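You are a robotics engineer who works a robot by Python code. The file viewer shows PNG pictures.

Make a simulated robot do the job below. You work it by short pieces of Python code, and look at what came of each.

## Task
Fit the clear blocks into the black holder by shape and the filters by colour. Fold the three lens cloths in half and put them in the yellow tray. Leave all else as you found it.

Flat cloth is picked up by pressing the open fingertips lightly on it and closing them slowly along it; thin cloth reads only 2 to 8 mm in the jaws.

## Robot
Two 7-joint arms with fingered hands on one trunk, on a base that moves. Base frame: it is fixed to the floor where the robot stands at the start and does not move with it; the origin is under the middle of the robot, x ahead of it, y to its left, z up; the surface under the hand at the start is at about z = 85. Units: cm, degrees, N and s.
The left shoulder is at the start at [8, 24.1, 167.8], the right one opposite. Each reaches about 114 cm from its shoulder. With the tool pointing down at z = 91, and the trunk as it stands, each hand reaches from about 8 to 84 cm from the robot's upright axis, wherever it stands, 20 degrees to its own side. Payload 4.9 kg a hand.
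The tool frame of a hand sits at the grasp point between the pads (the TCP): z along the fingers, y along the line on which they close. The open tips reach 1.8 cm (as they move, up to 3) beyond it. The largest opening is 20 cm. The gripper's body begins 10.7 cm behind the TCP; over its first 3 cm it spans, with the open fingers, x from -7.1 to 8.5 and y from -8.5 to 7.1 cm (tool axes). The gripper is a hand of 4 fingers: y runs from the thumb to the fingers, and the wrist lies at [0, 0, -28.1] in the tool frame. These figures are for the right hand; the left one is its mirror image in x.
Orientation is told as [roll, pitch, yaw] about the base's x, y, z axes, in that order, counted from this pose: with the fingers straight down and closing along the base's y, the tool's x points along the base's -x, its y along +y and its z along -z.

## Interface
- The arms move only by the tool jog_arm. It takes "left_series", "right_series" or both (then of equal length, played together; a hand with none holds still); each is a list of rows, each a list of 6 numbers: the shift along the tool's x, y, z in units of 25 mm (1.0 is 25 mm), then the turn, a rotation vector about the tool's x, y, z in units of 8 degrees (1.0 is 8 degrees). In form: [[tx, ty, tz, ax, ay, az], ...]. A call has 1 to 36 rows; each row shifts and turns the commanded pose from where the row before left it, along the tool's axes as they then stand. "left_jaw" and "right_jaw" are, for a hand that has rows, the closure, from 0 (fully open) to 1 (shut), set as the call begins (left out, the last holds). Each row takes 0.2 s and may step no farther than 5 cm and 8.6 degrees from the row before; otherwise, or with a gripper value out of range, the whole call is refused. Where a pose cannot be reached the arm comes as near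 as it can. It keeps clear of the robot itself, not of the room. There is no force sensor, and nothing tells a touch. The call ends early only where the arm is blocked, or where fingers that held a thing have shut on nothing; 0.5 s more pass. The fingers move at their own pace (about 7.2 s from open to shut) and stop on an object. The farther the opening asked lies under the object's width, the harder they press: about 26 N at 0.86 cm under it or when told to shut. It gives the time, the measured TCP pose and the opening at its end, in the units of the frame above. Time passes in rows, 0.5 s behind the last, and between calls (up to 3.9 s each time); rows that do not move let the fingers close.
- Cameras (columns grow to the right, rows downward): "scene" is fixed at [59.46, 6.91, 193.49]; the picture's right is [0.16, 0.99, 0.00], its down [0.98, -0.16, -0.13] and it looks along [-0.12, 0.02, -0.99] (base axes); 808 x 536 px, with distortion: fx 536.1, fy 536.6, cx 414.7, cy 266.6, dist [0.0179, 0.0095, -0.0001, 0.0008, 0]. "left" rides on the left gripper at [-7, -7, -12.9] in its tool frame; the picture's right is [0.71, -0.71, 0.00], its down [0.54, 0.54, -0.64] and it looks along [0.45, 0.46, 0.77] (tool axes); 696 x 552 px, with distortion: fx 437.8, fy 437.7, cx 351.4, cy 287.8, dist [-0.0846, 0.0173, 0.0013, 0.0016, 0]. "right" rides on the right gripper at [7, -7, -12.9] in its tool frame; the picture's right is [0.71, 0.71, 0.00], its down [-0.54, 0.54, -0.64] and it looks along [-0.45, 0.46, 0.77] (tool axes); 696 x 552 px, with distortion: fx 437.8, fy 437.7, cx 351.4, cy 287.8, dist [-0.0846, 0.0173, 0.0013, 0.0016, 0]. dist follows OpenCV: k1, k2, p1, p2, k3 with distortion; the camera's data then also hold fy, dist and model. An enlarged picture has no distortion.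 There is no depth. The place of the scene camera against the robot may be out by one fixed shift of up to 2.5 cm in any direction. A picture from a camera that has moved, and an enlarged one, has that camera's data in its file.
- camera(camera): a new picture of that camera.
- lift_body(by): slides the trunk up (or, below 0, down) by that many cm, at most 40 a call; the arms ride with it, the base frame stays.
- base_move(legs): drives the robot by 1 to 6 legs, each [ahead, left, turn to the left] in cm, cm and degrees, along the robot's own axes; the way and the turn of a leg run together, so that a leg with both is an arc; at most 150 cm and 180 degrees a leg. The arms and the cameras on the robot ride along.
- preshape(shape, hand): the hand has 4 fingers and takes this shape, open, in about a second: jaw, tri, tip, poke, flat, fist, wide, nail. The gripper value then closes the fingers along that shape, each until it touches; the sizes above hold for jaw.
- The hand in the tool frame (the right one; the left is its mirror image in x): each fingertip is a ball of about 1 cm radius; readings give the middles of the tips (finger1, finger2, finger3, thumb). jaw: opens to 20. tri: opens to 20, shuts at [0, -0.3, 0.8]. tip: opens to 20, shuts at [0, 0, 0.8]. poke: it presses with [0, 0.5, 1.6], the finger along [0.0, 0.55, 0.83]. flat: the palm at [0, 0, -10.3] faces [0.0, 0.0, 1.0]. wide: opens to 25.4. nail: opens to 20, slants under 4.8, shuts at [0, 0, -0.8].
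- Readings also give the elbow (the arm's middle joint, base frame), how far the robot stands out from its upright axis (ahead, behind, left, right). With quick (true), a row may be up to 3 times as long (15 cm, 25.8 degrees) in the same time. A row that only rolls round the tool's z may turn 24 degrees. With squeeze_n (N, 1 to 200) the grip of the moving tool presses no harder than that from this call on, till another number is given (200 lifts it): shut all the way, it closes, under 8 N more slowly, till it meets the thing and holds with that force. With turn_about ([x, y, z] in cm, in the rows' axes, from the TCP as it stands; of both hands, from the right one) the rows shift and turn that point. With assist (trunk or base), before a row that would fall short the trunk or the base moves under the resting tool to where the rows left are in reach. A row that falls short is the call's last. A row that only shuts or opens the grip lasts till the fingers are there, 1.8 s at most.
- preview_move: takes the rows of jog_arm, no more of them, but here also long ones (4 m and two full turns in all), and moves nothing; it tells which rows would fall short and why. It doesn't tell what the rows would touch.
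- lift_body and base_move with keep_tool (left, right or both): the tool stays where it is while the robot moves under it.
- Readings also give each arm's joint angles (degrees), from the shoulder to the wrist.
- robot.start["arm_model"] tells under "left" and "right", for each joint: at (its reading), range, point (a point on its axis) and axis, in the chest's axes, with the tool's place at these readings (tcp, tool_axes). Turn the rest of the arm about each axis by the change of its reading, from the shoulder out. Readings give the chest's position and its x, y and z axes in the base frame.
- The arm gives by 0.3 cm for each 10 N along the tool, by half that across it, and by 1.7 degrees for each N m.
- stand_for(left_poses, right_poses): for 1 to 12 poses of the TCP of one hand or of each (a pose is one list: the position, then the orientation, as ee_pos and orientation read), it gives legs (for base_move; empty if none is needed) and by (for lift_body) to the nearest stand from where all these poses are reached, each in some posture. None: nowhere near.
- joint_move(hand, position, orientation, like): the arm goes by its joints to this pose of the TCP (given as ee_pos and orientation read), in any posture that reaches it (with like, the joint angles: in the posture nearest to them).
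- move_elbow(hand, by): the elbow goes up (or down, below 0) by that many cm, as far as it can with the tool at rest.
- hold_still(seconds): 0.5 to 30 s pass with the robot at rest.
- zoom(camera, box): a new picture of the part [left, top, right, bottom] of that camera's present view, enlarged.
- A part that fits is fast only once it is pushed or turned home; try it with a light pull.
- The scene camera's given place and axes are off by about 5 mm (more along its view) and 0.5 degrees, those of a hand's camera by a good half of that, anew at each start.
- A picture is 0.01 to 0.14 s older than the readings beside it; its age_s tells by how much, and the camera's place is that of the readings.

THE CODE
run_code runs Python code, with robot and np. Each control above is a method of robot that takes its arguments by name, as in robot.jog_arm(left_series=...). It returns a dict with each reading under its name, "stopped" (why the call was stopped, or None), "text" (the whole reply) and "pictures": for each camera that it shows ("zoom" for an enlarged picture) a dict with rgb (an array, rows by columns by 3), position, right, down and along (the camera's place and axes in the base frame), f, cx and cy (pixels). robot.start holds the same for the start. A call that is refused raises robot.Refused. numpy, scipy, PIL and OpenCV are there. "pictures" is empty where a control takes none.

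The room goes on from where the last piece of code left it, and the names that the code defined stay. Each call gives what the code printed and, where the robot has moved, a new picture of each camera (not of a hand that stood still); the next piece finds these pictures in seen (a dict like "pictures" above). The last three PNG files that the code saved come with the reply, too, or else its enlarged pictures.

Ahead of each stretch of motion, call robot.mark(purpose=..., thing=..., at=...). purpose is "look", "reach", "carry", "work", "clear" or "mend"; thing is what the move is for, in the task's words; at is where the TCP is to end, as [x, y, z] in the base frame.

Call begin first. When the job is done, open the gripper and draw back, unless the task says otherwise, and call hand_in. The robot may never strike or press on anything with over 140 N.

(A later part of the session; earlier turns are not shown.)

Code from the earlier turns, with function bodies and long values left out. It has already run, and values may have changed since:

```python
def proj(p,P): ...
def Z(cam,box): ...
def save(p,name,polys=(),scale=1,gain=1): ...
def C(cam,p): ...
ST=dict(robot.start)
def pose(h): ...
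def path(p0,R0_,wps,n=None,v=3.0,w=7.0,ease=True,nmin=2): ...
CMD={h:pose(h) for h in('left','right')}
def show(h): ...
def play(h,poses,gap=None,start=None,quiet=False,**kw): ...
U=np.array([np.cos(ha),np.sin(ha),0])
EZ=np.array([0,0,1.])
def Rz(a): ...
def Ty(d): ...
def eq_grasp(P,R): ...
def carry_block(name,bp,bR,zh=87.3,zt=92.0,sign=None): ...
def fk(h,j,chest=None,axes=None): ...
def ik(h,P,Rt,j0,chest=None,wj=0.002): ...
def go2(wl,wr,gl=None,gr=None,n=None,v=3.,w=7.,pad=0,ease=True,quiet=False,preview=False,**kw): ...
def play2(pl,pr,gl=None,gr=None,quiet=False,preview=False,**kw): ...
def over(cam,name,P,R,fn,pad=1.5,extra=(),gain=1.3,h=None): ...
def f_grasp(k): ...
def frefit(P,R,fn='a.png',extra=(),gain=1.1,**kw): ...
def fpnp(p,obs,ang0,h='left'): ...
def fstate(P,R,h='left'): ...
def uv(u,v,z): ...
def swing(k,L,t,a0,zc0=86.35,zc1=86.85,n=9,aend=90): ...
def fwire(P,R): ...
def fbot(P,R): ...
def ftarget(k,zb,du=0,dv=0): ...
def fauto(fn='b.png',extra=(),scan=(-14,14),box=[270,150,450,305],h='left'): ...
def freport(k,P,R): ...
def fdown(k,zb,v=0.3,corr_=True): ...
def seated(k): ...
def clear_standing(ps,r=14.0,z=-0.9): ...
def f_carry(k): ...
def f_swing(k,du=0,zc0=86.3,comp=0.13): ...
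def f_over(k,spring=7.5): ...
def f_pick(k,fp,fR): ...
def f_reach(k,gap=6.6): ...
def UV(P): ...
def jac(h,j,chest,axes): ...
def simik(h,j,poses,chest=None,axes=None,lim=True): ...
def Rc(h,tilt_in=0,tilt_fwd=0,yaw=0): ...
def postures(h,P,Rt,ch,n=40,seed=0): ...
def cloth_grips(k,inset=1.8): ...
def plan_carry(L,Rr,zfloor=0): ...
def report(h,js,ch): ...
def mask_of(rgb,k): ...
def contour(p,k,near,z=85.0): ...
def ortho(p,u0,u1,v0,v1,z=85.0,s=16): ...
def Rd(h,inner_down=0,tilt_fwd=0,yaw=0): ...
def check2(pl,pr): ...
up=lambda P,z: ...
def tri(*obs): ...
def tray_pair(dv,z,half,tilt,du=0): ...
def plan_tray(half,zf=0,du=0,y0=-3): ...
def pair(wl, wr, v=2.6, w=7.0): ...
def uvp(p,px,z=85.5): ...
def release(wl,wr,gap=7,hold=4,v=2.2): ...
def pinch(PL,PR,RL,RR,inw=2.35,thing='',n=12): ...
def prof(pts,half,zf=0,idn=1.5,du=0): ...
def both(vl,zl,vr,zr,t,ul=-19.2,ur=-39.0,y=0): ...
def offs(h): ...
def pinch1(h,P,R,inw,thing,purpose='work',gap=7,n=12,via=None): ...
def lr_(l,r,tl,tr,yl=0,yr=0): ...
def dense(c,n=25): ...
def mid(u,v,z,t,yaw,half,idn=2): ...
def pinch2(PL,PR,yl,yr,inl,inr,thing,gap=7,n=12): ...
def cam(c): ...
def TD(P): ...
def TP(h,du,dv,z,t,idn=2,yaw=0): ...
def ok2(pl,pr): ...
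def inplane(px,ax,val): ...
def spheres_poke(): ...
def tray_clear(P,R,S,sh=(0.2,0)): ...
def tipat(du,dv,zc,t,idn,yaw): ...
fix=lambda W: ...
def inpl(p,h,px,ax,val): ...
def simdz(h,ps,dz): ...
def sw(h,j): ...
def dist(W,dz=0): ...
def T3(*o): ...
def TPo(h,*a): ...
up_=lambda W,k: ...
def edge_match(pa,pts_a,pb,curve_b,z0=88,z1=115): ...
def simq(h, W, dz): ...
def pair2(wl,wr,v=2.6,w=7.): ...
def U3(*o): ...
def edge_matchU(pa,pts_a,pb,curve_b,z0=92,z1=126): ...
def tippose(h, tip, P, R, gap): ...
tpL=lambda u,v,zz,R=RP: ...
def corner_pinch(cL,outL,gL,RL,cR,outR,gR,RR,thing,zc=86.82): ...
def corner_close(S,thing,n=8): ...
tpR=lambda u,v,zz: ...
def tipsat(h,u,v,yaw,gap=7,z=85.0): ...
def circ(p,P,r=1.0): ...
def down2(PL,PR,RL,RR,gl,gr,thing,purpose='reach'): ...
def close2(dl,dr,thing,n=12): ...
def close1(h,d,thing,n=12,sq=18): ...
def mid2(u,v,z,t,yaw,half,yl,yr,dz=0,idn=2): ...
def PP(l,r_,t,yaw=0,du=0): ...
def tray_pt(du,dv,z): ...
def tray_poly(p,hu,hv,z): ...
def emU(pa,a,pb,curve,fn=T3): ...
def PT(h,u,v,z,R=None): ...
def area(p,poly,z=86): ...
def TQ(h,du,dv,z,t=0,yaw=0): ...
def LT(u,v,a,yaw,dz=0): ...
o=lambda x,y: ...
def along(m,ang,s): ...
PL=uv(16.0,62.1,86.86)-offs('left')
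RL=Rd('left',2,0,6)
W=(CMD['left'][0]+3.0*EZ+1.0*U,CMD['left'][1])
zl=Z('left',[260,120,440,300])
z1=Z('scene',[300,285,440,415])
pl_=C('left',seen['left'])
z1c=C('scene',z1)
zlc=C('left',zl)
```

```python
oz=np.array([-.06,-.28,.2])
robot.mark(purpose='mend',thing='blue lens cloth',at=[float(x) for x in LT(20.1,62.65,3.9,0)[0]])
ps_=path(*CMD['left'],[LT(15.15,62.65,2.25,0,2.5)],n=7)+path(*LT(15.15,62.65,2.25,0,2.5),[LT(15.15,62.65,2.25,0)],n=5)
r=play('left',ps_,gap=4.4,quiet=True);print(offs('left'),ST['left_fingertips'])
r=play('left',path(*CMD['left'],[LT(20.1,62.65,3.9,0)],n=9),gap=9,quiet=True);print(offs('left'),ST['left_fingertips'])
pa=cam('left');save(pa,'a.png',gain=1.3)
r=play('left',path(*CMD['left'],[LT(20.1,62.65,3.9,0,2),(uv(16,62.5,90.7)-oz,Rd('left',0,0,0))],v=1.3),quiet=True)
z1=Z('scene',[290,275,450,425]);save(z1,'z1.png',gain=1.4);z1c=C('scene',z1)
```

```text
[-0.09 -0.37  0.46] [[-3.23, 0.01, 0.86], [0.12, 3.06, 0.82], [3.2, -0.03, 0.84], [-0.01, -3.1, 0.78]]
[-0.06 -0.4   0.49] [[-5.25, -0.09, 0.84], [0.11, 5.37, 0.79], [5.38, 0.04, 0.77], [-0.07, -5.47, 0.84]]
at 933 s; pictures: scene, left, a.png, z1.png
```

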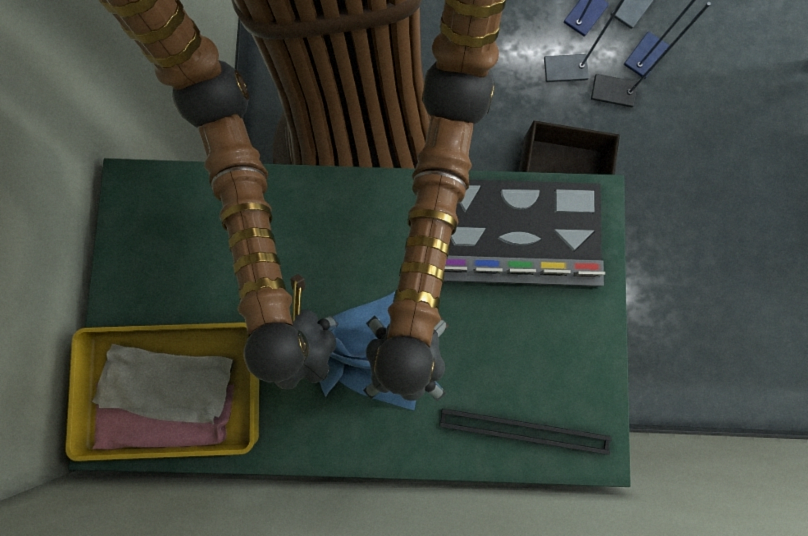

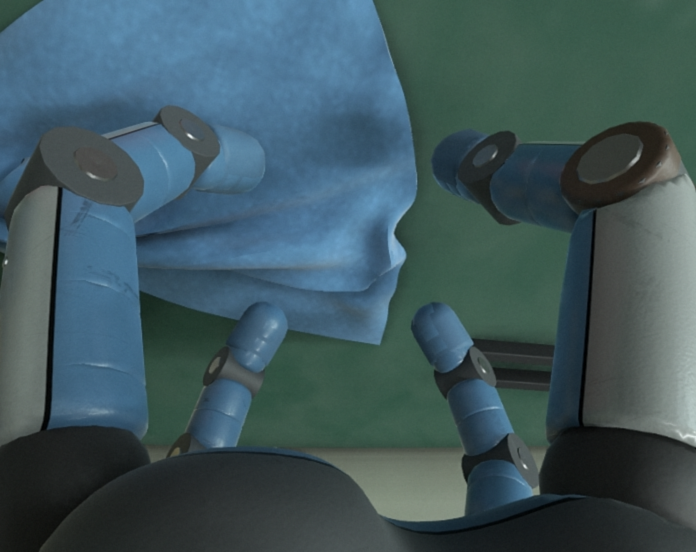

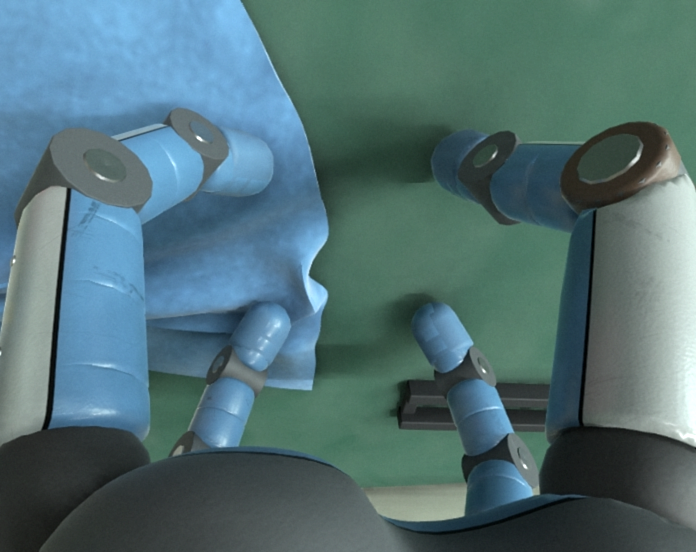

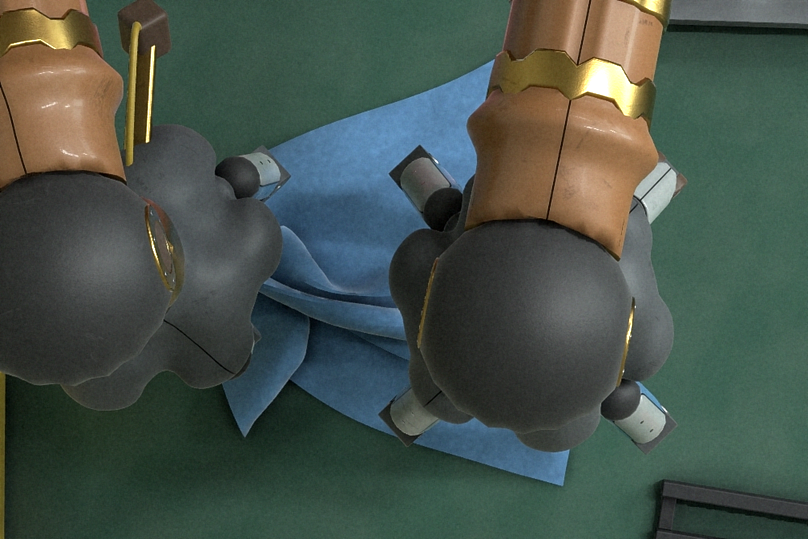

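```python
pl_=C('left',seen['left'])
E=np.array([uvp(pl_,px,85.2) for px in[(373,0),(390,50),(408,105),(416,160),(416,200),(395,228),(406,256),(390,300),(380,345)]]);print(E.tolist())
N=np.array([uvp(z1c,px,85.1) for px in[(490,62),(440,83),(380,106)]]);print(N.tolist())
d1=N[0]-N[1];d2=E[0]-E[1];t=np.linalg.solve(np.c_[d1,-d2],E[0]-N[0]);c0=N[0]+t[0]*d1;print('corner',c0)
s_=np.cumsum(np.linalg.norm(np.diff(np.r_[[c0],E],axis=0),axis=1));print(s_.round(1))
save(pl_,'l.png',[circ(pl_,P) for P in tipsat('left',14.3,62.3,5,7,85.0)],scale=2,gain=1.3)
```

```text
[[16.92, 54.07], [17.64, 55.81], [18.5, 57.96], [19.05, 60.42], [19.23, 62.46], [18.31, 64.05], [19.0, 65.79], [18.33, 68.9], [17.91, 72.68]]
[[13.05, 49.92], [10.3, 51.19], [7.0, 52.58]]
corner [14.86 49.09]
[ 5.4  7.3  9.6 12.1 14.2 16.  17.9 21.1 24.9]
at 933 s; pictures: l.png
```

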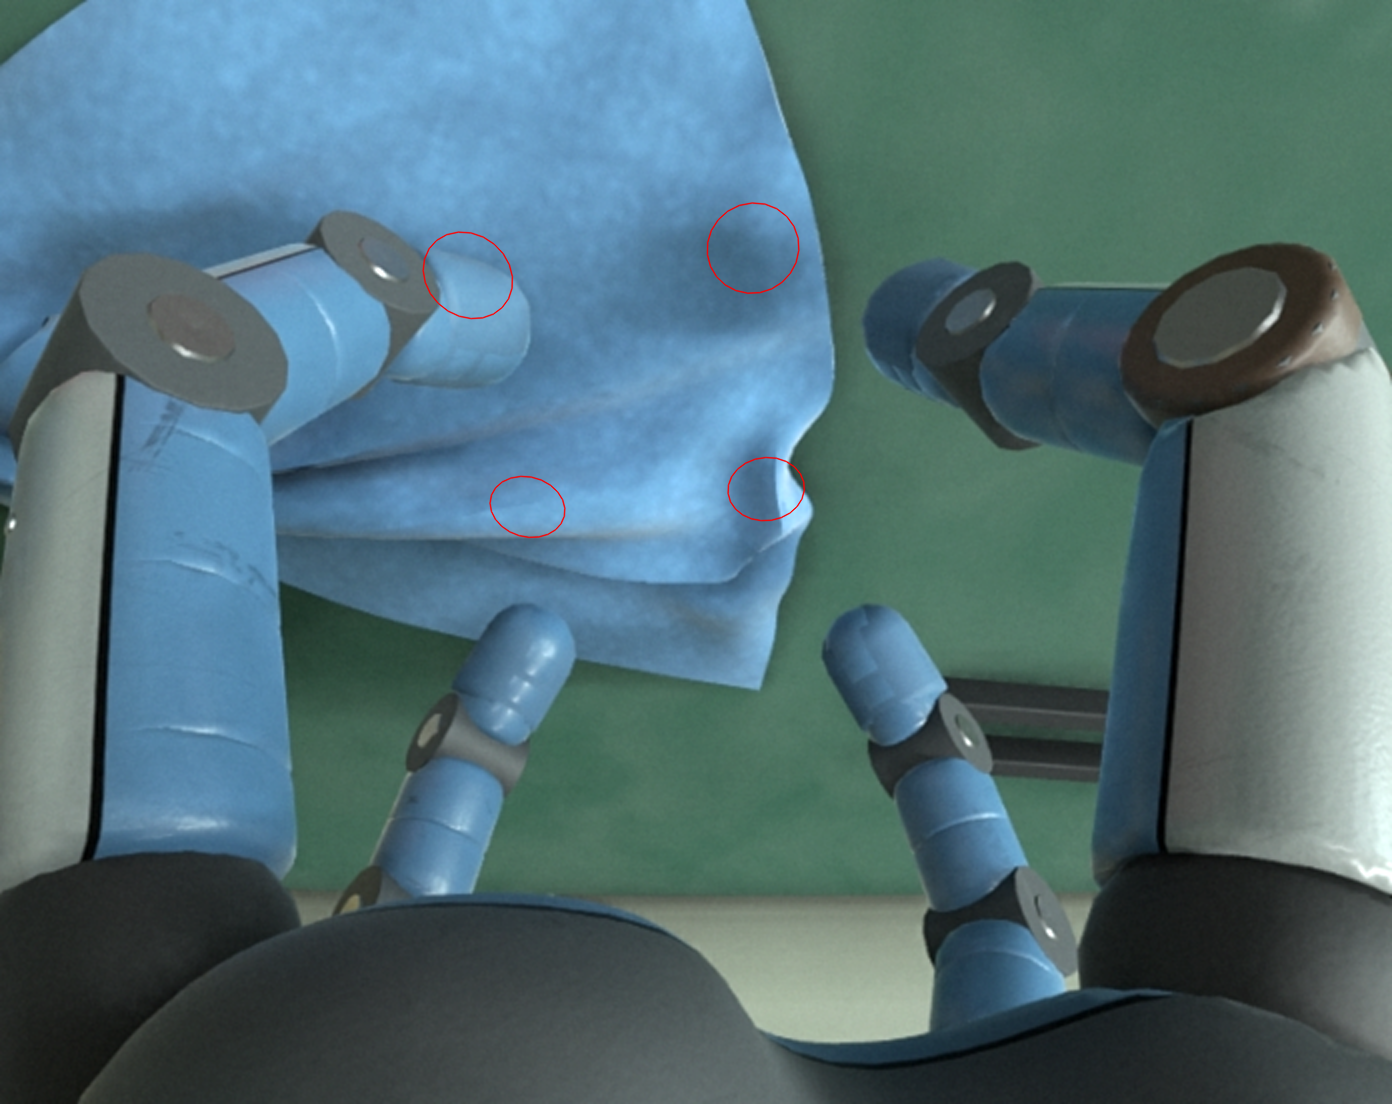

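```python
PL=uv(14.2,62.9,86.85)-offs('left');RL=Rd('left',0,0,8);Rw=(CMD['right'][0]+0.8*U-1.2*EZ,CMD['right'][1])
pl=path(*CMD['left'],[(PL+1.8*EZ,RL),(PL,RL)],n=9);pr=path(*CMD['right'],[Rw],n=9)
if ok2(pl,pr):
    robot.mark(purpose='reach',thing='blue lens cloth',at=[float(x) for x in PL])
    r=play2(pl,pr,gl=7)
    r=close1('left',-(Rz(8)@U)*0.8,'blue lens cloth',n=13)
    W=(CMD['left'][0]+3.0*EZ+1.0*U,CMD['left'][1])
    robot.mark(purpose='carry',thing='blue lens cloth',at=[float(x) for x in W[0]])
    r=play('left',path(*CMD['left'],[W],v=1.2))
    zl=Z('left',[240,100,460,300]);save(zl,'zl.png',gain=1.4)
```

```text
left t 935.4 pos [64.41, 2.19, 87.04] ori [0.1, 0.0, -138.0] gap 6.97 | cmd [64.48  2.42 86.62] [   0.      0.   -137.76] 
  j [-20.7, 19.3, -1.1, 75.5, 0.3, -94.6, -26.4] elbow [25.4, 17.5, 116.0] tips [[-4.42, -0.04, 0.79], [0.04, 4.47, 0.74], [4.43, 0.0, 0.75], [0.0, -4.6, 0.78]] stopped None
right t 935.4 pos [59.91, -13.27, 89.18] ori [-1.5, -1.3, -55.6] gap 0.15 | cmd [ 59.89 -13.22  89.1 ] [ -1.41  -1.41 -55.74] 
  j [-31.4, 10.5, 21.9, 91.4, -5.9, -101.7, -25.6] elbow [19.0, -19.1, 113.6] tips [[1.63, 0.12, -0.18], [-0.06, 1.28, 1.02], [-1.19, 0.1, 0.57], [-0.03, -0.53, 1.1]] stopped None
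left t 942.0 pos [64.33, 1.5, 87.27] ori [-0.1, -0.1, -138.0] gap 1.98 | cmd [64.45  1.62 87.02] [   0.      0.   -137.76] 
  j [-21.2, 19.7, -1.3, 75.3, 0.4, -95.0, -25.7] elbow [25.6, 17.3, 116.1] tips [[0.63, 0.16, 0.51], [0.25, 2.14, 0.52], [2.42, 0.1, 0.45], [0.02, -1.44, 0.61]] stopped None
left t 943.3 pos [64.41, 2.3, 90.26] ori [-0.1, -0.2, -138.1] gap 1.98 | cmd [64.63  2.61 90.02] [   0.      0.   -137.76] 
  j [-20.5, 19.5, -1.2, 79.8, 0.5, -99.2, -26.5] elbow [25.5, 17.5, 116.0] tips [[0.55, 0.19, 0.49], [0.25, 2.14, 0.52], [2.42, 0.1, 0.45], [0.02, -1.44, 0.61]] stopped None
at 943 s; pictures: scene, right, left, zl.png
```

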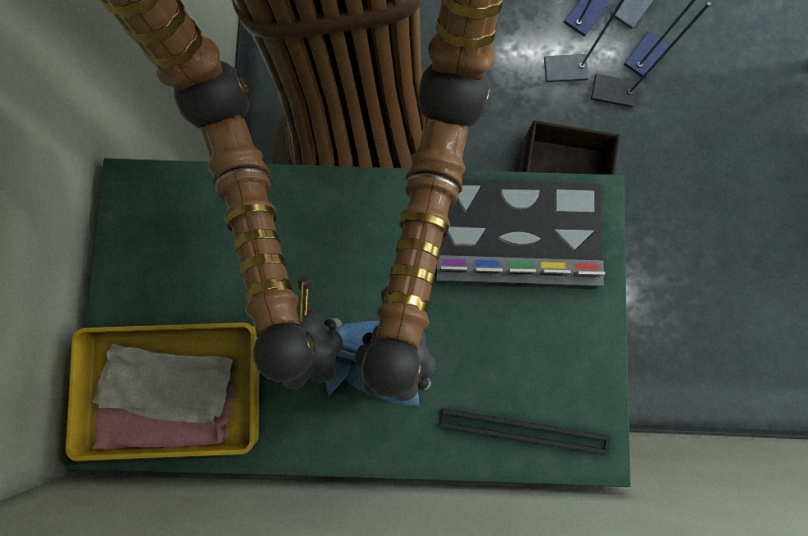

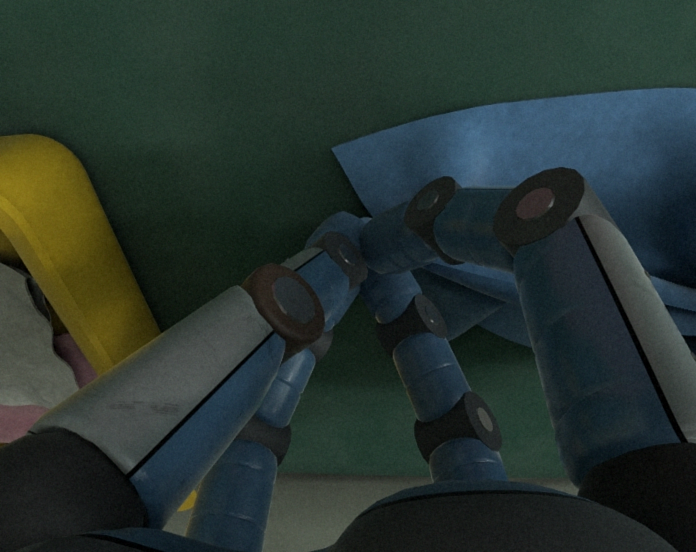

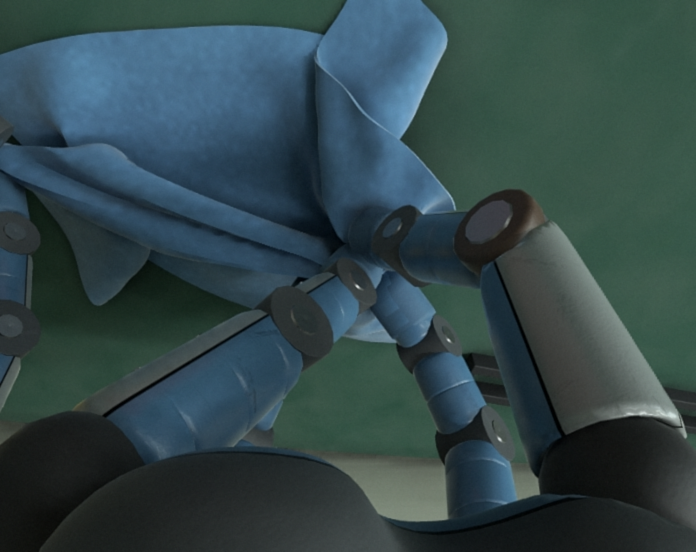

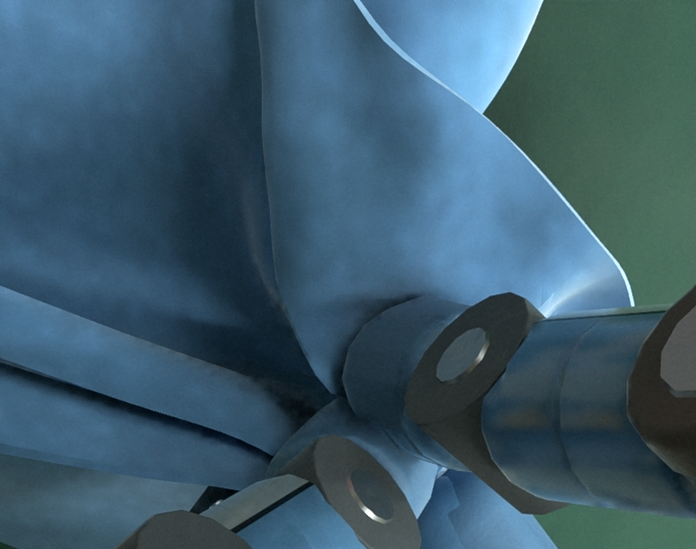

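```python
print(UV(CMD['left'][0]),UV(CMD['right'][0]))
a=mid2(6.5,62,95,4,-4,8.3,6,0);b=mid2(6.5,62,104,12,0,8.5,4,0)
pl,pr=pair([a[0],b[0]],[a[1],b[1]],v=1.5)
if ok2(pl,pr):
    robot.mark(purpose='work',thing='blue lens cloth',at=[float(x) for x in b[0][0]])
    r=play2(pl,pr)
    z1=Z('scene',[270,290,450,420]);save(z1,'z1.png',gain=1.4);z1c=C('scene',z1)
```

```text
[14.63 63.01 90.02] [-1.8 61.3 89.1]
left t 946.2 pos [63.58, 2.8, 104.24] ori [7.2, 9.3, -141.4] gap 1.96 | cmd [ 63.71   3.16 104.  ] [   7.16    9.85 -140.93] 
  j [-20.1, 15.7, -4.0, 104.3, -4.1, -109.1, -29.7] elbow [23.0, 18.4, 114.9] tips [[0.55, 0.19, 0.49], [0.22, 2.08, 0.57], [2.42, 0.1, 0.45], [0.02, -1.44, 0.61]] stopped None
right t 946.2 pos [60.56, -13.37, 104.06] ori [7.4, -9.5, -56.8] gap 0.13 | cmd [ 60.54 -13.54 104.  ] [  7.16  -9.85 -56.59] 
  j [-31.9, 9.3, 18.7, 113.2, -10.1, -111.2, -25.1] elbow [18.2, -19.3, 113.3] tips [[1.63, 0.12, -0.18], [0.06, 1.25, 0.99], [-1.14, 0.19, 0.55], [-0.03, -0.53, 1.1]] stopped None
at 946 s; pictures: scene, right, left, z1.png
```

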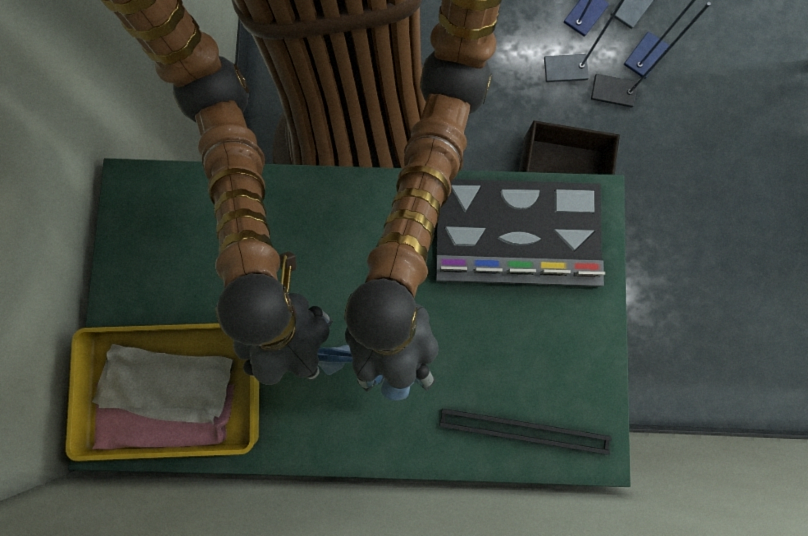

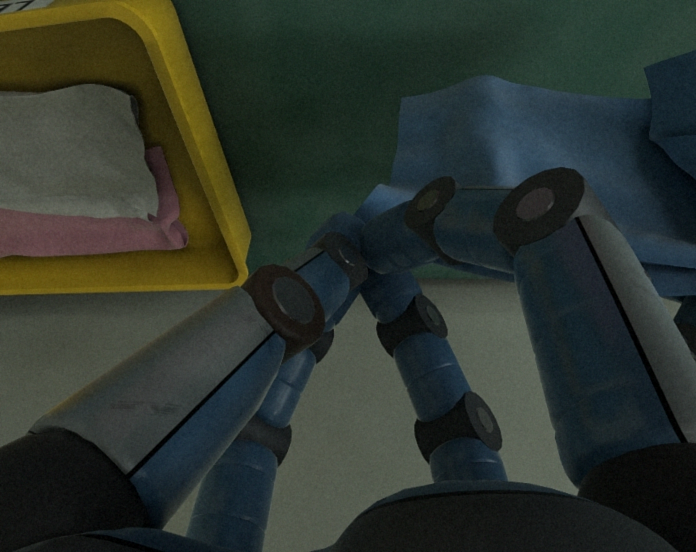

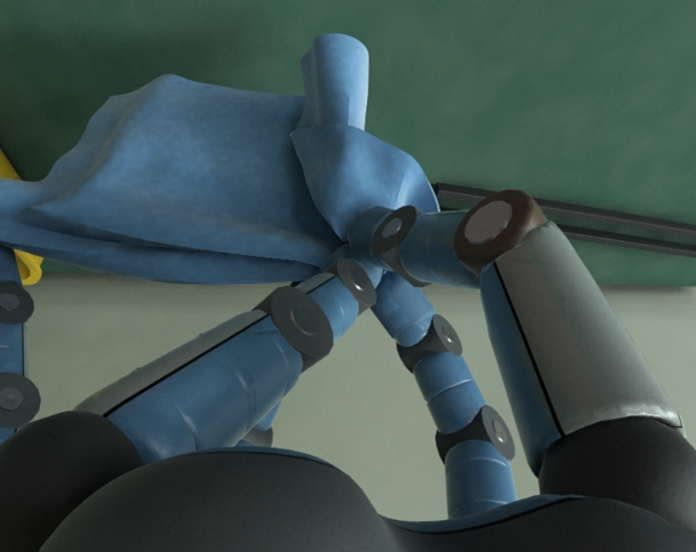

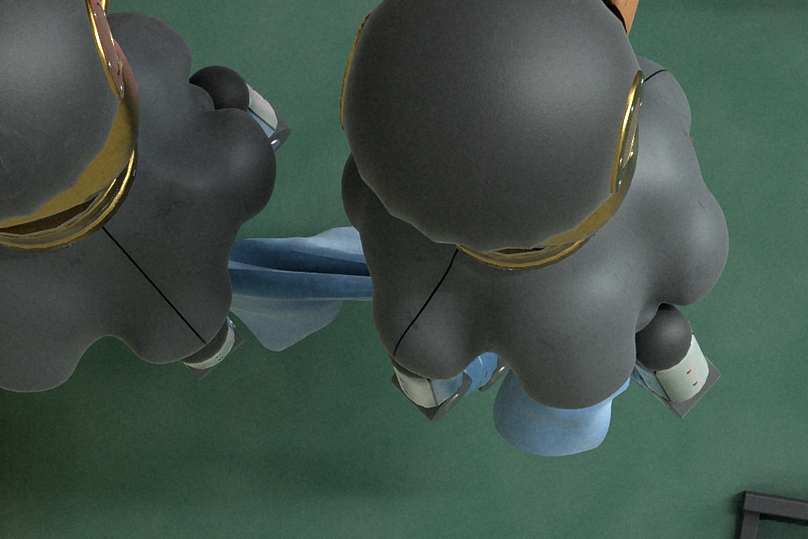

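```python
pl_=C('left',seen['left']);pr_=C('right',seen['right'])
print('near R',U3((pr_,401,98),(pl_,110,96)),'bump',U3((pr_,487,75),(pl_,167,74)))
print('near L',U3((pr_,645,66),(pl_,302,57)),U3((pr_,645,66),(pl_,316,38)),U3((pr_,650,138),(pl_,290,133)))
zl=Z('left',[260,10,470,230]);save(zl,'zl.png',gain=1.4)
zr=Z('right',[340,40,696,330]);save(zr,'zr.png',gain=2.2)
print([uvp(z1c,(275,350),z) for z in(90,94,98)],[uvp(z1c,(550,455),z) for z in(90,94,98)])
```

```text
near R ([0.4, 62.9, 89.9], 0.2) bump ([4.8, 60.7, 91.3], 0.3)
near L ([12.3, 59.2, 92.5], 2.8) ([12.9, 59.2, 91.4], 12.6) ([11.9, 61.1, 96.2], 0.5)
[array([ 1.57, 66.22]), array([ 2.18, 65.93]), array([ 2.8 , 65.63])] [array([14.24, 70.48]), array([14.36, 70.02]), array([14.48, 69.56])]
at 948 s; pictures: zl.png, zr.png
```

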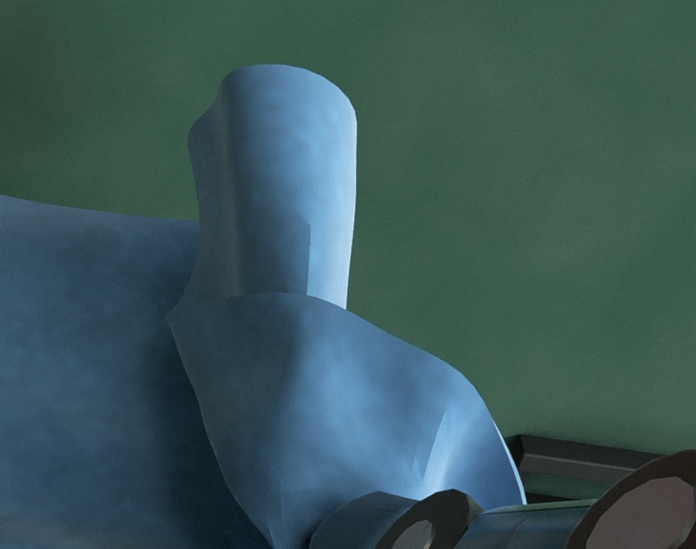

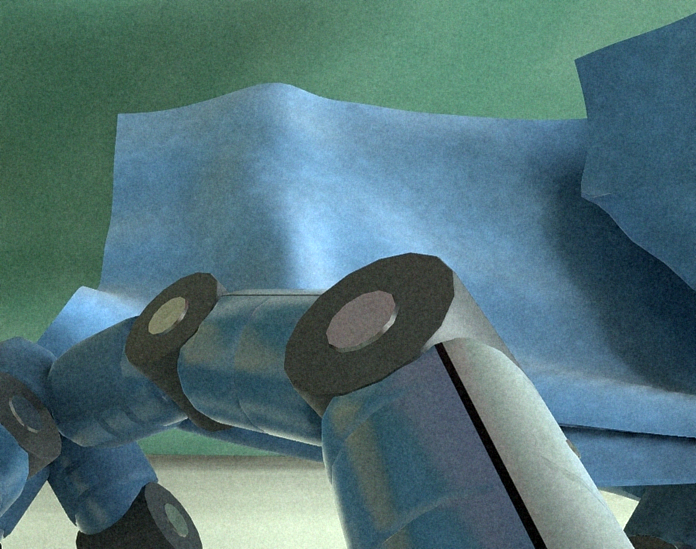

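```python
W=[mid2(6.3,54,103,12,0,8.4,4,0),mid2(6,48,99.5,11,0,8.3,4,0),mid2(6,44.3,95.5,9,0,8.3,4,0),mid2(6,41.3,91.5,7,0,8.3,4,0),mid2(6,40.3,88.6,5,0,8.3,4,0)]
pl,pr=pair([w[0] for w in W],[w[1] for w in W],v=1.5);check2(pl,pr);print(len(pl),ok2(pl,pr))
```

```text
left j3 -7..-4 j4min 104 j6min -110 j7 -30..-24 elbowU 22..26 elbow r min 25 zmin 112 wristU min 13
right j3 9..19 j4min 113 j6min -112 j7 -25..-3 elbowU -29..-16 elbow r min 26 zmin 112 wristU min -1
22 True
at 948 s; pictures: scene
```

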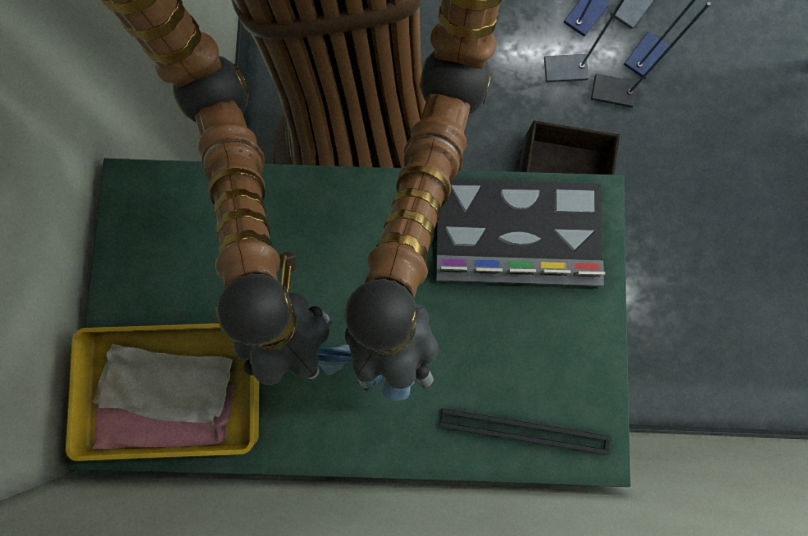

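```python
W=[mid2(5.7,54,103,12,0,8.4,4,0),mid2(5,48,99.3,11,0,8.3,4,0),mid2(5,44.6,95.5,9,0,8.3,4,0),mid2(5,42.2,91.5,7,0,8.3,4,0),mid2(5,41.3,88.6,5,0,8.3,4,0)]
pl,pr=pair([w[0] for w in W],[w[1] for w in W],v=1.5)
robot.mark(purpose='mend',thing='blue lens cloth',at=[float(x) for x in W[-1][0][0]])
r=play2(pl,pr,quiet=True)
L1,R1=W[-1];zz=(0,0,0,.1,.2,.3,.4,.5)
robot.mark(purpose='clear',thing='blue lens cloth',at=[float(x) for x in uv(22,38,99)])
r=play2([(L1[0]+z*EZ,L1[1]) for z in zz],[(R1[0]+z*EZ,R1[1]) for z in zz],gl=5,gr=4.5,quiet=True)
wl=[(uv(13.3,41.3,93),Rd('left',2,5,4)),(uv(17,41.5,97),Rd('left',1,5,2)),(uv(26,44,98.5),Rd('left',0,5,0))]
wr=[(uv(-3.3,41.3,93),Rd('right',2,5,0)),(uv(-6,41.5,95.5),Rd('right',1,5,0)),(uv(-12,44,96),Rd('right',0,4,0))]
pl,pr=pair(wl,wr,v=1.8)
if ok2(pl,pr): r=play2(pl,pr,quiet=True)
zb=Z('scene',[275,195,435,325]);zbc=C('scene',zb);save(zb,'zb.png',gain=1.5)
```

```text
at 958 s; pictures: scene, right, left, zb.png
```

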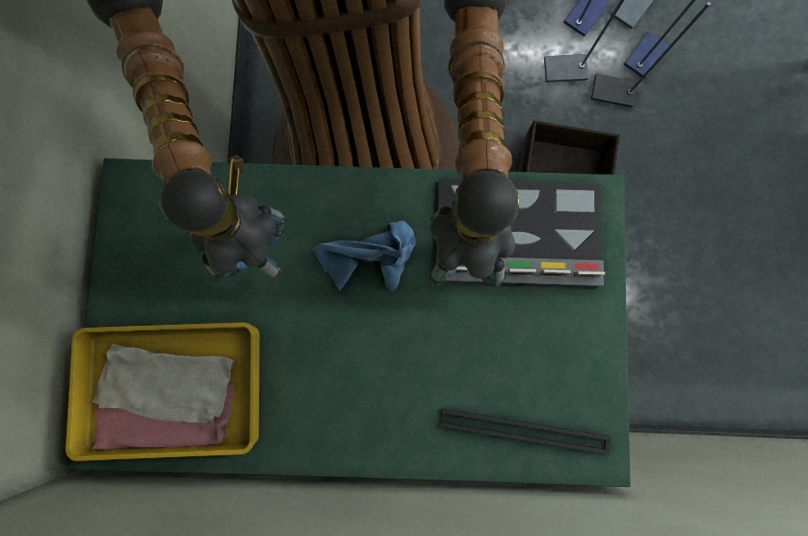

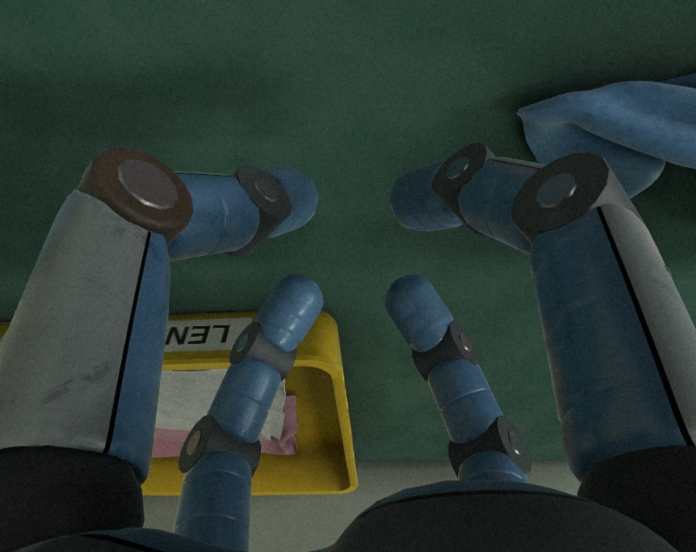

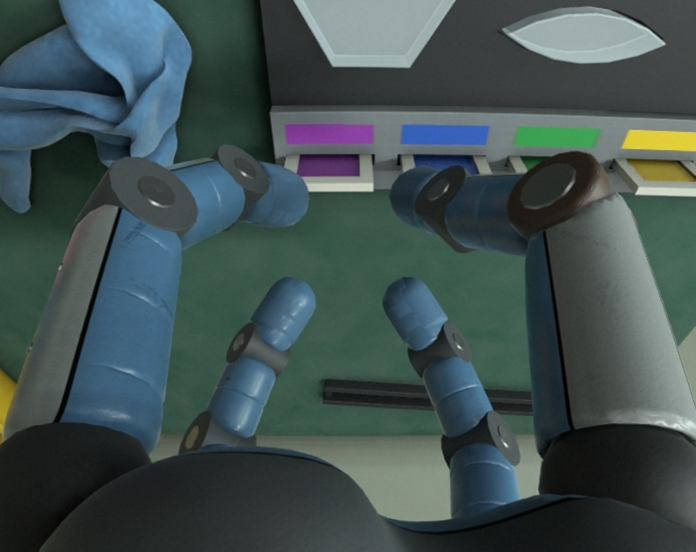

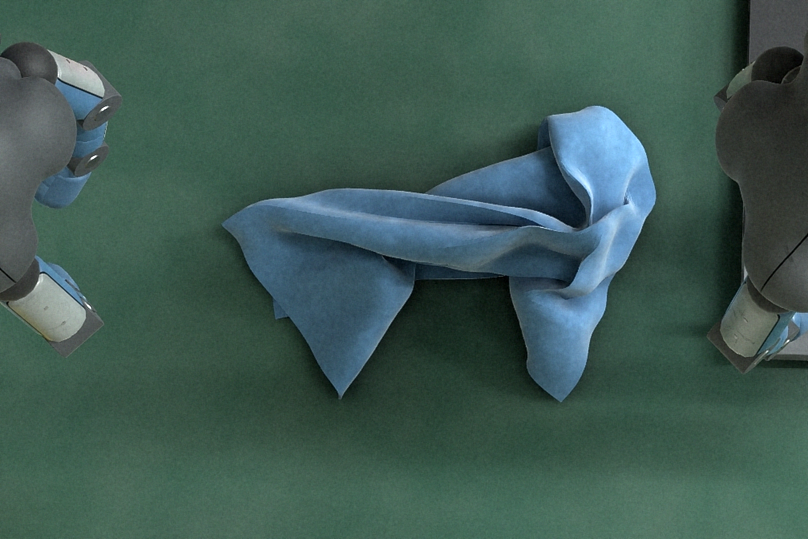

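```python
for px in [(341,398),(338,358),(561,402),(558,367),(275,319),(222,225),(600,107)]: print(px,uvp(zbc,px,85.2))
a=uvp(zbc,(338,358),85.2);b=uvp(zbc,(558,367),85.2)
robot.mark(purpose='mend',thing='blue lens cloth',at=[float(x) for x in uv(-3,52,86.75)])
wl=[(uv(24,46,97),Rd('left',0,3,0)),(uv(21,47.5,96),Rd('left',0,0,0)),(uv(19.5,48,95),Rd('left',0,0,0))]
wr=[PT('right',-3,46.5,93),PT('right',a[0],a[1],89.5),PT('right',a[0],a[1],86.75)]
pl,pr=pair(wl,wr,v=1.6)
if ok2(pl,pr):
    r=play2(pl,pr,gl=0.5,gr=0.5,quiet=True);print(offs('right'))
    pl,pr=pair([PT('left',b[0]+1,b[1],91.5)],[PT('right',-3.5,51,86.75)],v=1.0)
    r=play2(pl,pr,quiet=True)
    zb=Z('scene',[275,195,435,325]);zbc=C('scene',zb);save(zb,'zb.png',gain=1.5)
```

```text
(341, 398) [ 2.15 50.05]
(338, 358) [ 1.91 48.1 ]
(561, 402) [12.84 49.89]
(558, 367) [12.63 48.19]
(275, 319) [-1.26 46.29]
(222, 225) [-4.11 41.74]
(600, 107) [14.21 35.23]
[-0.02 -0.03  0.05]
at 964 s; pictures: scene, right, left, zb.png
```

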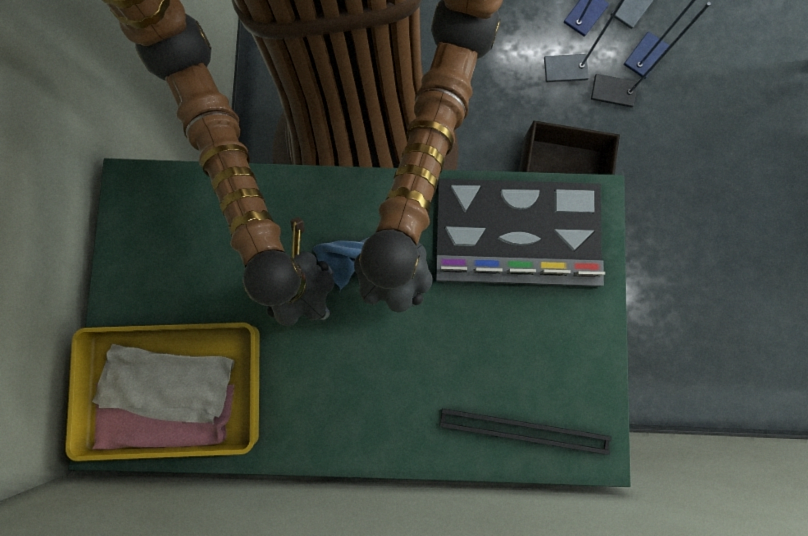

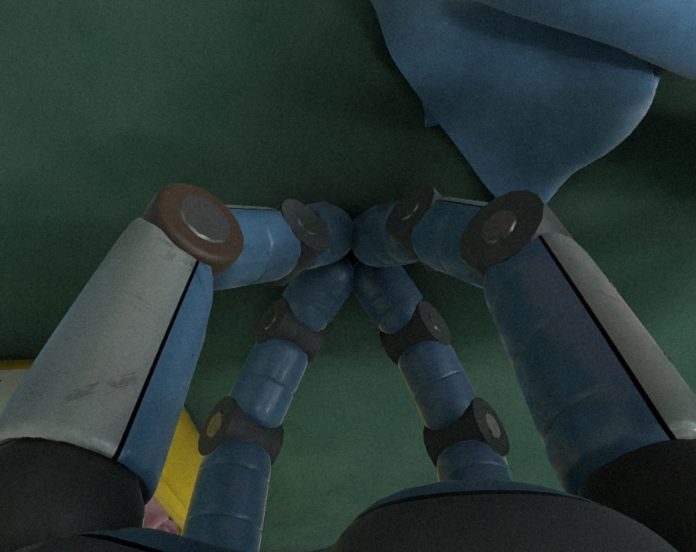

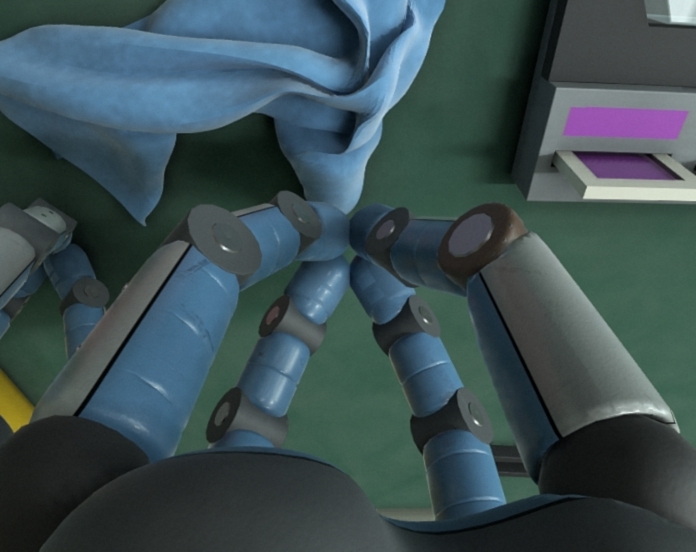

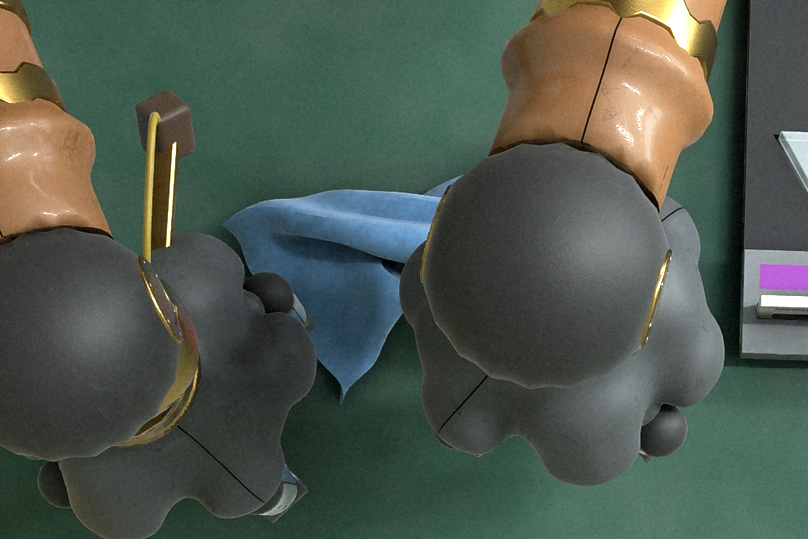

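```python
show('right');show('left')
```

```text
right t 963.5 pos [49.39, -13.06, 86.76] ori [0.2, 0.0, -55.8] gap 1.5 | cmd [ 49.45 -12.96  86.75] [  0.     0.   -55.76] 
  j [-34.2, -4.2, 18.2, 103.9, 1.4, -99.6, -17.7] elbow [9.3, -24.7, 111.9] tips [[0.99, 0.03, 0.43], [-0.11, 1.12, 0.38], [-1.15, -0.08, 0.36], [-0.04, -1.14, 0.62]] stopped None
left t 963.5 pos [49.84, 4.22, 91.73] ori [0.0, -0.3, -145.8] gap 0.44 | cmd [49.89  4.39 91.5 ] [   0.      0.   -145.76] 
  j [-21.6, 1.6, -4.0, 104.8, 0.3, -106.4, -30.2] elbow [12.9, 21.9, 112.2] tips [[-1.28, -0.06, 0.85], [-0.02, 1.29, 0.77], [1.41, -0.01, 0.87], [0.03, -1.35, 0.94]] stopped None
at 964 s; pictures: none, as the robot has not moved
```

```python
robot.mark(purpose='mend',thing='blue lens cloth',at=[float(x) for x in uv(17.3,53,86.65)])
pl,pr=pair([PT('left',12.75,48.1,89),PT('left',12.75,48.1,86.62)],[PT('right',-3.5,50.7,88.7),PT('right',-3.3,49.5,90.3)],v=1.1);r=play2(pl,pr,quiet=True);print(offs('left'))
pl,pr=pair([PT('left',17.3,53,86.62)],[PT('right',0.8,48.3,90.3)],v=1.0);r=play2(pl,pr,quiet=True);print(offs('left'))
zb=Z('scene',[275,195,435,325]);zbc=C('scene',zb);save(zb,'zb.png',gain=1.5)
```

```text
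[-0.09 -0.18  0.45]
[-0.13 -0.18  0.38]
at 969 s; pictures: scene, right, left, zb.png
```

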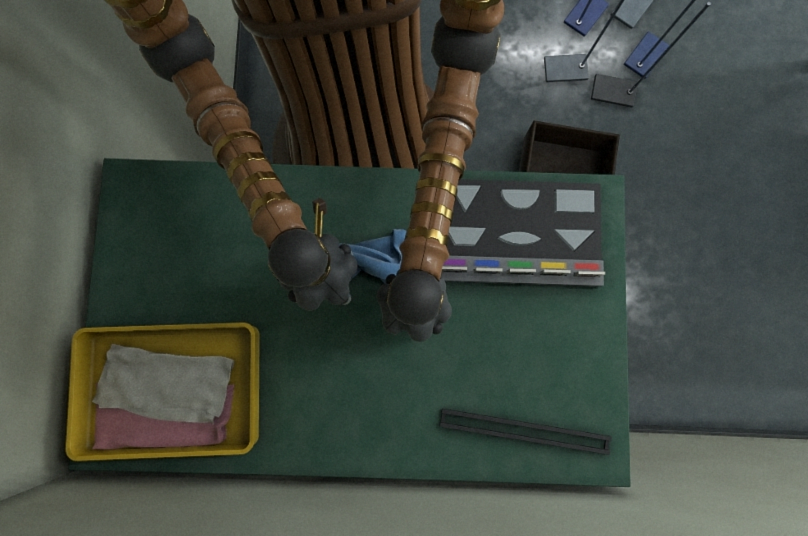

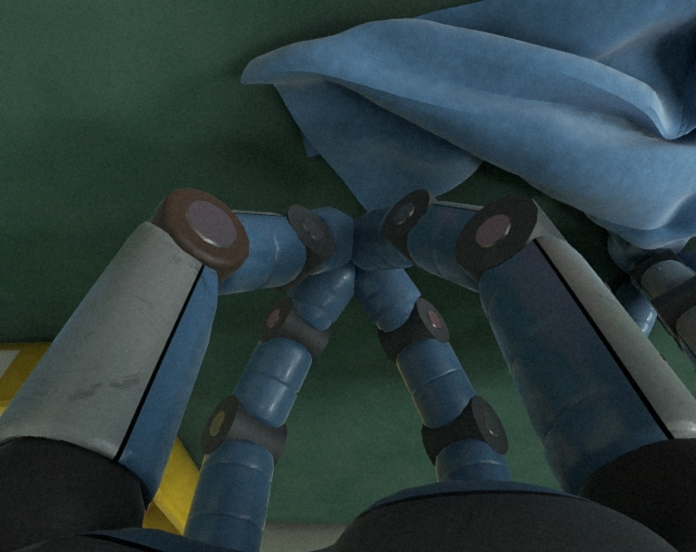

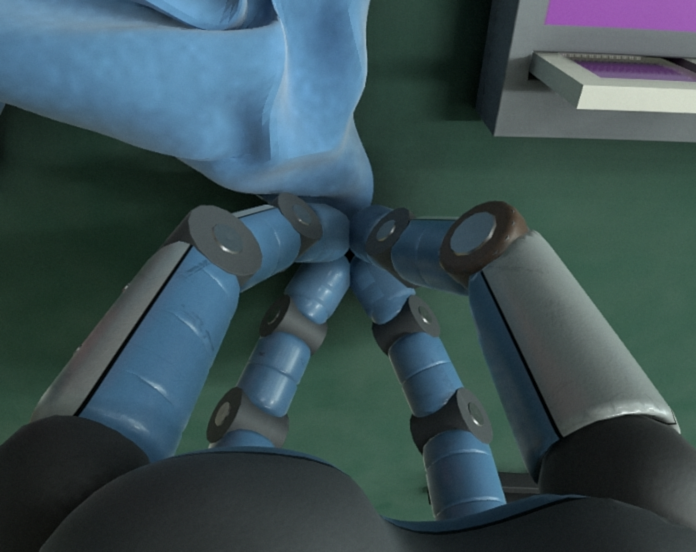

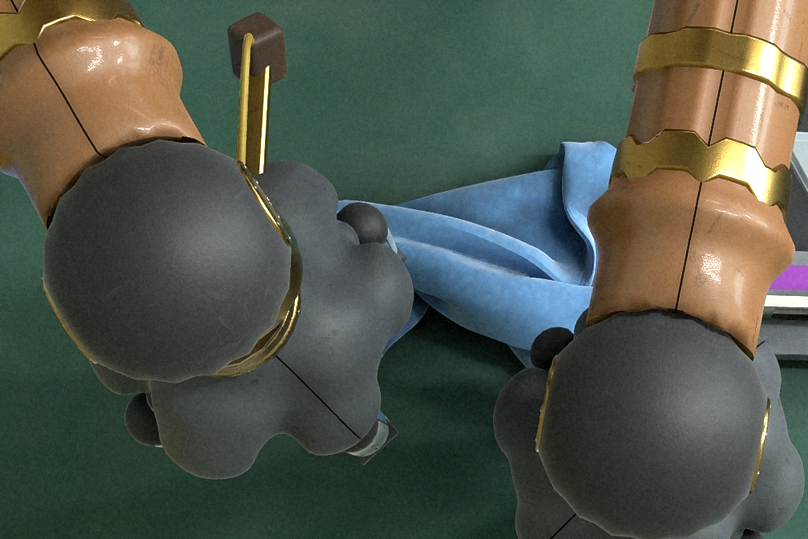

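```python
pr_=C('right',seen['right']);print([uvp(pr_,px,85.1) for px in[(362,205),(320,155),(445,190),(482,162)]])
r=play('right',path(*CMD['right'],[PT('right',1.95,48.1,88.3),PT('right',1.95,48.1,86.35)],v=1.1),quiet=True);print(offs('right'))
robot.mark(purpose='mend',thing='blue lens cloth',at=[float(x) for x in uv(19,63,86.62)])
pl,pr=pair([PT('left',17.8,55,86.62),PT('left',18.8,63,86.62)],[PT('right',-2,53.5,86.35),PT('right',-2.7,63,86.35)],v=1.3);r=play2(pl,pr,quiet=True);print(offs('left'),offs('right'))
z1=Z('scene',[275,205,465,375]);save(z1,'z1.png',gain=1.4);z1c=C('scene',z1)
```

```text
[array([ 0.99, 48.56]), array([-0.84, 46.12]), array([ 4.73, 47.78]), array([ 6.17, 46.41])]
[-0.04 -0.1   0.34]
[-0.19 -0.11  0.36] [-0.23 -0.07  0.33]
at 977 s; pictures: scene, right, left, z1.png
```

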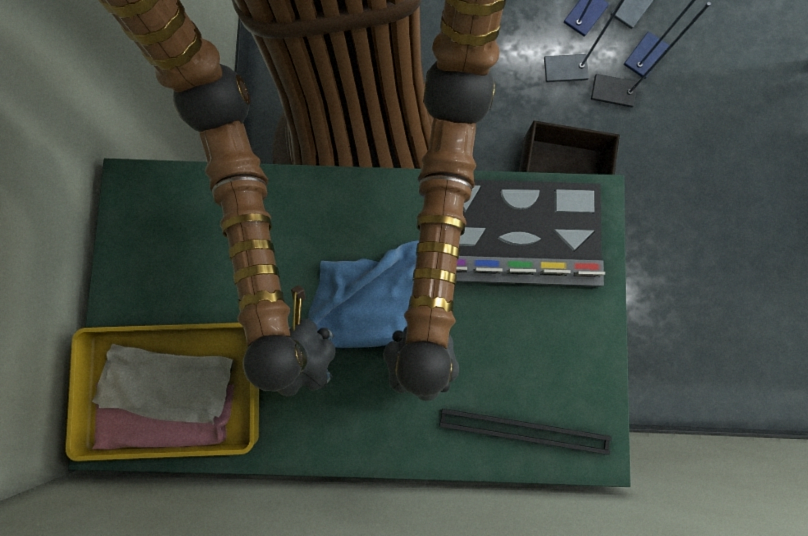

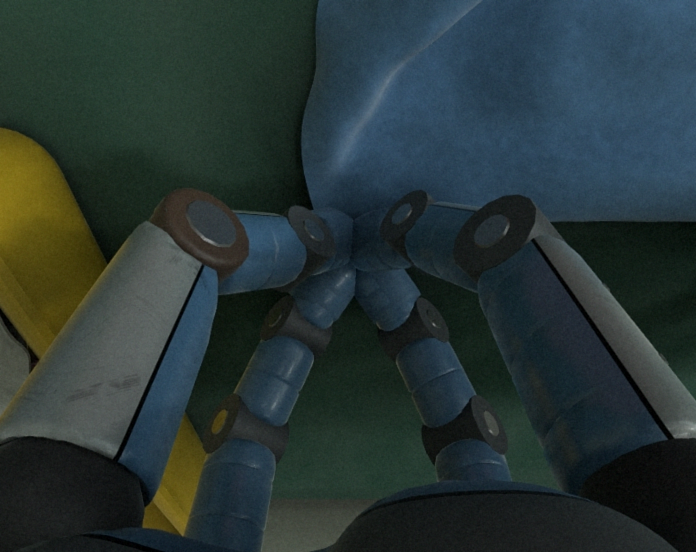

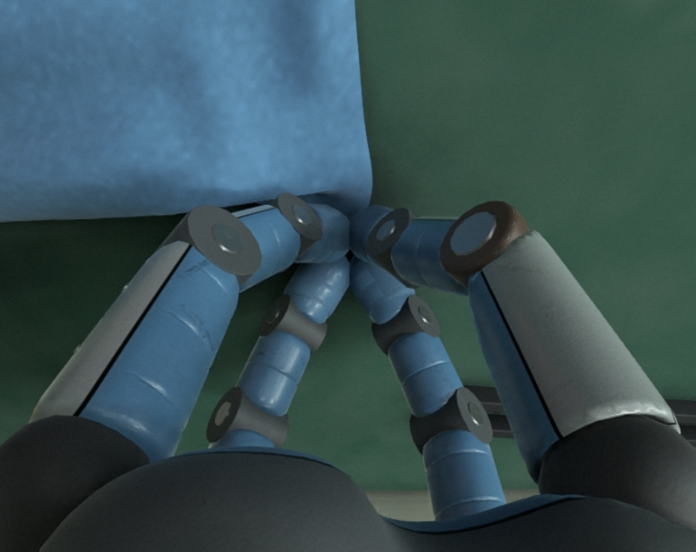

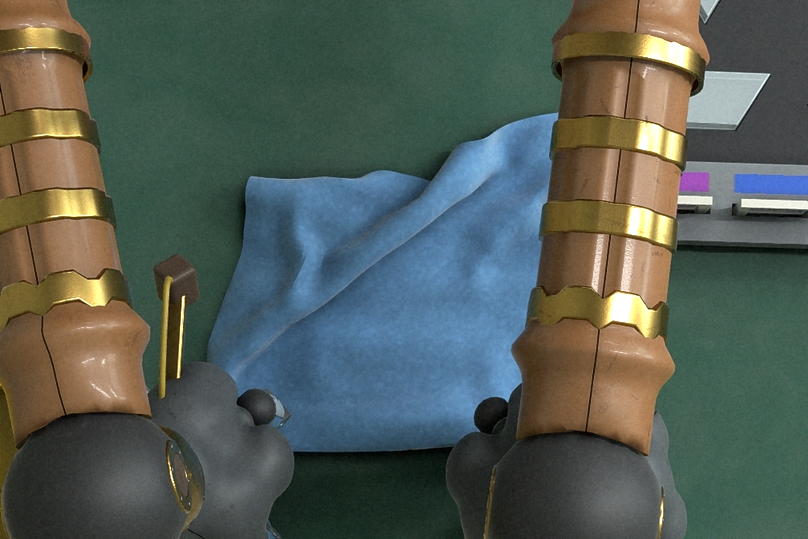

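```python
robot.mark(purpose='mend',thing='blue lens cloth',at=[float(x) for x in uv(19,74,86.62)])
pl,pr=pair([PT('left',19.0,74,86.62)],[PT('right',-3.0,74,86.35)],v=1.5);r=play2(pl,pr,quiet=True);print(offs('left'),offs('right'))
z1=Z('scene',[275,245,465,425]);save(z1,'z1.png',gain=1.4);z1c=C('scene',z1)
```

```text
[-0.13 -0.09  0.35] [-0.16 -0.06  0.34]
at 979 s; pictures: scene, right, left, z1.png
```

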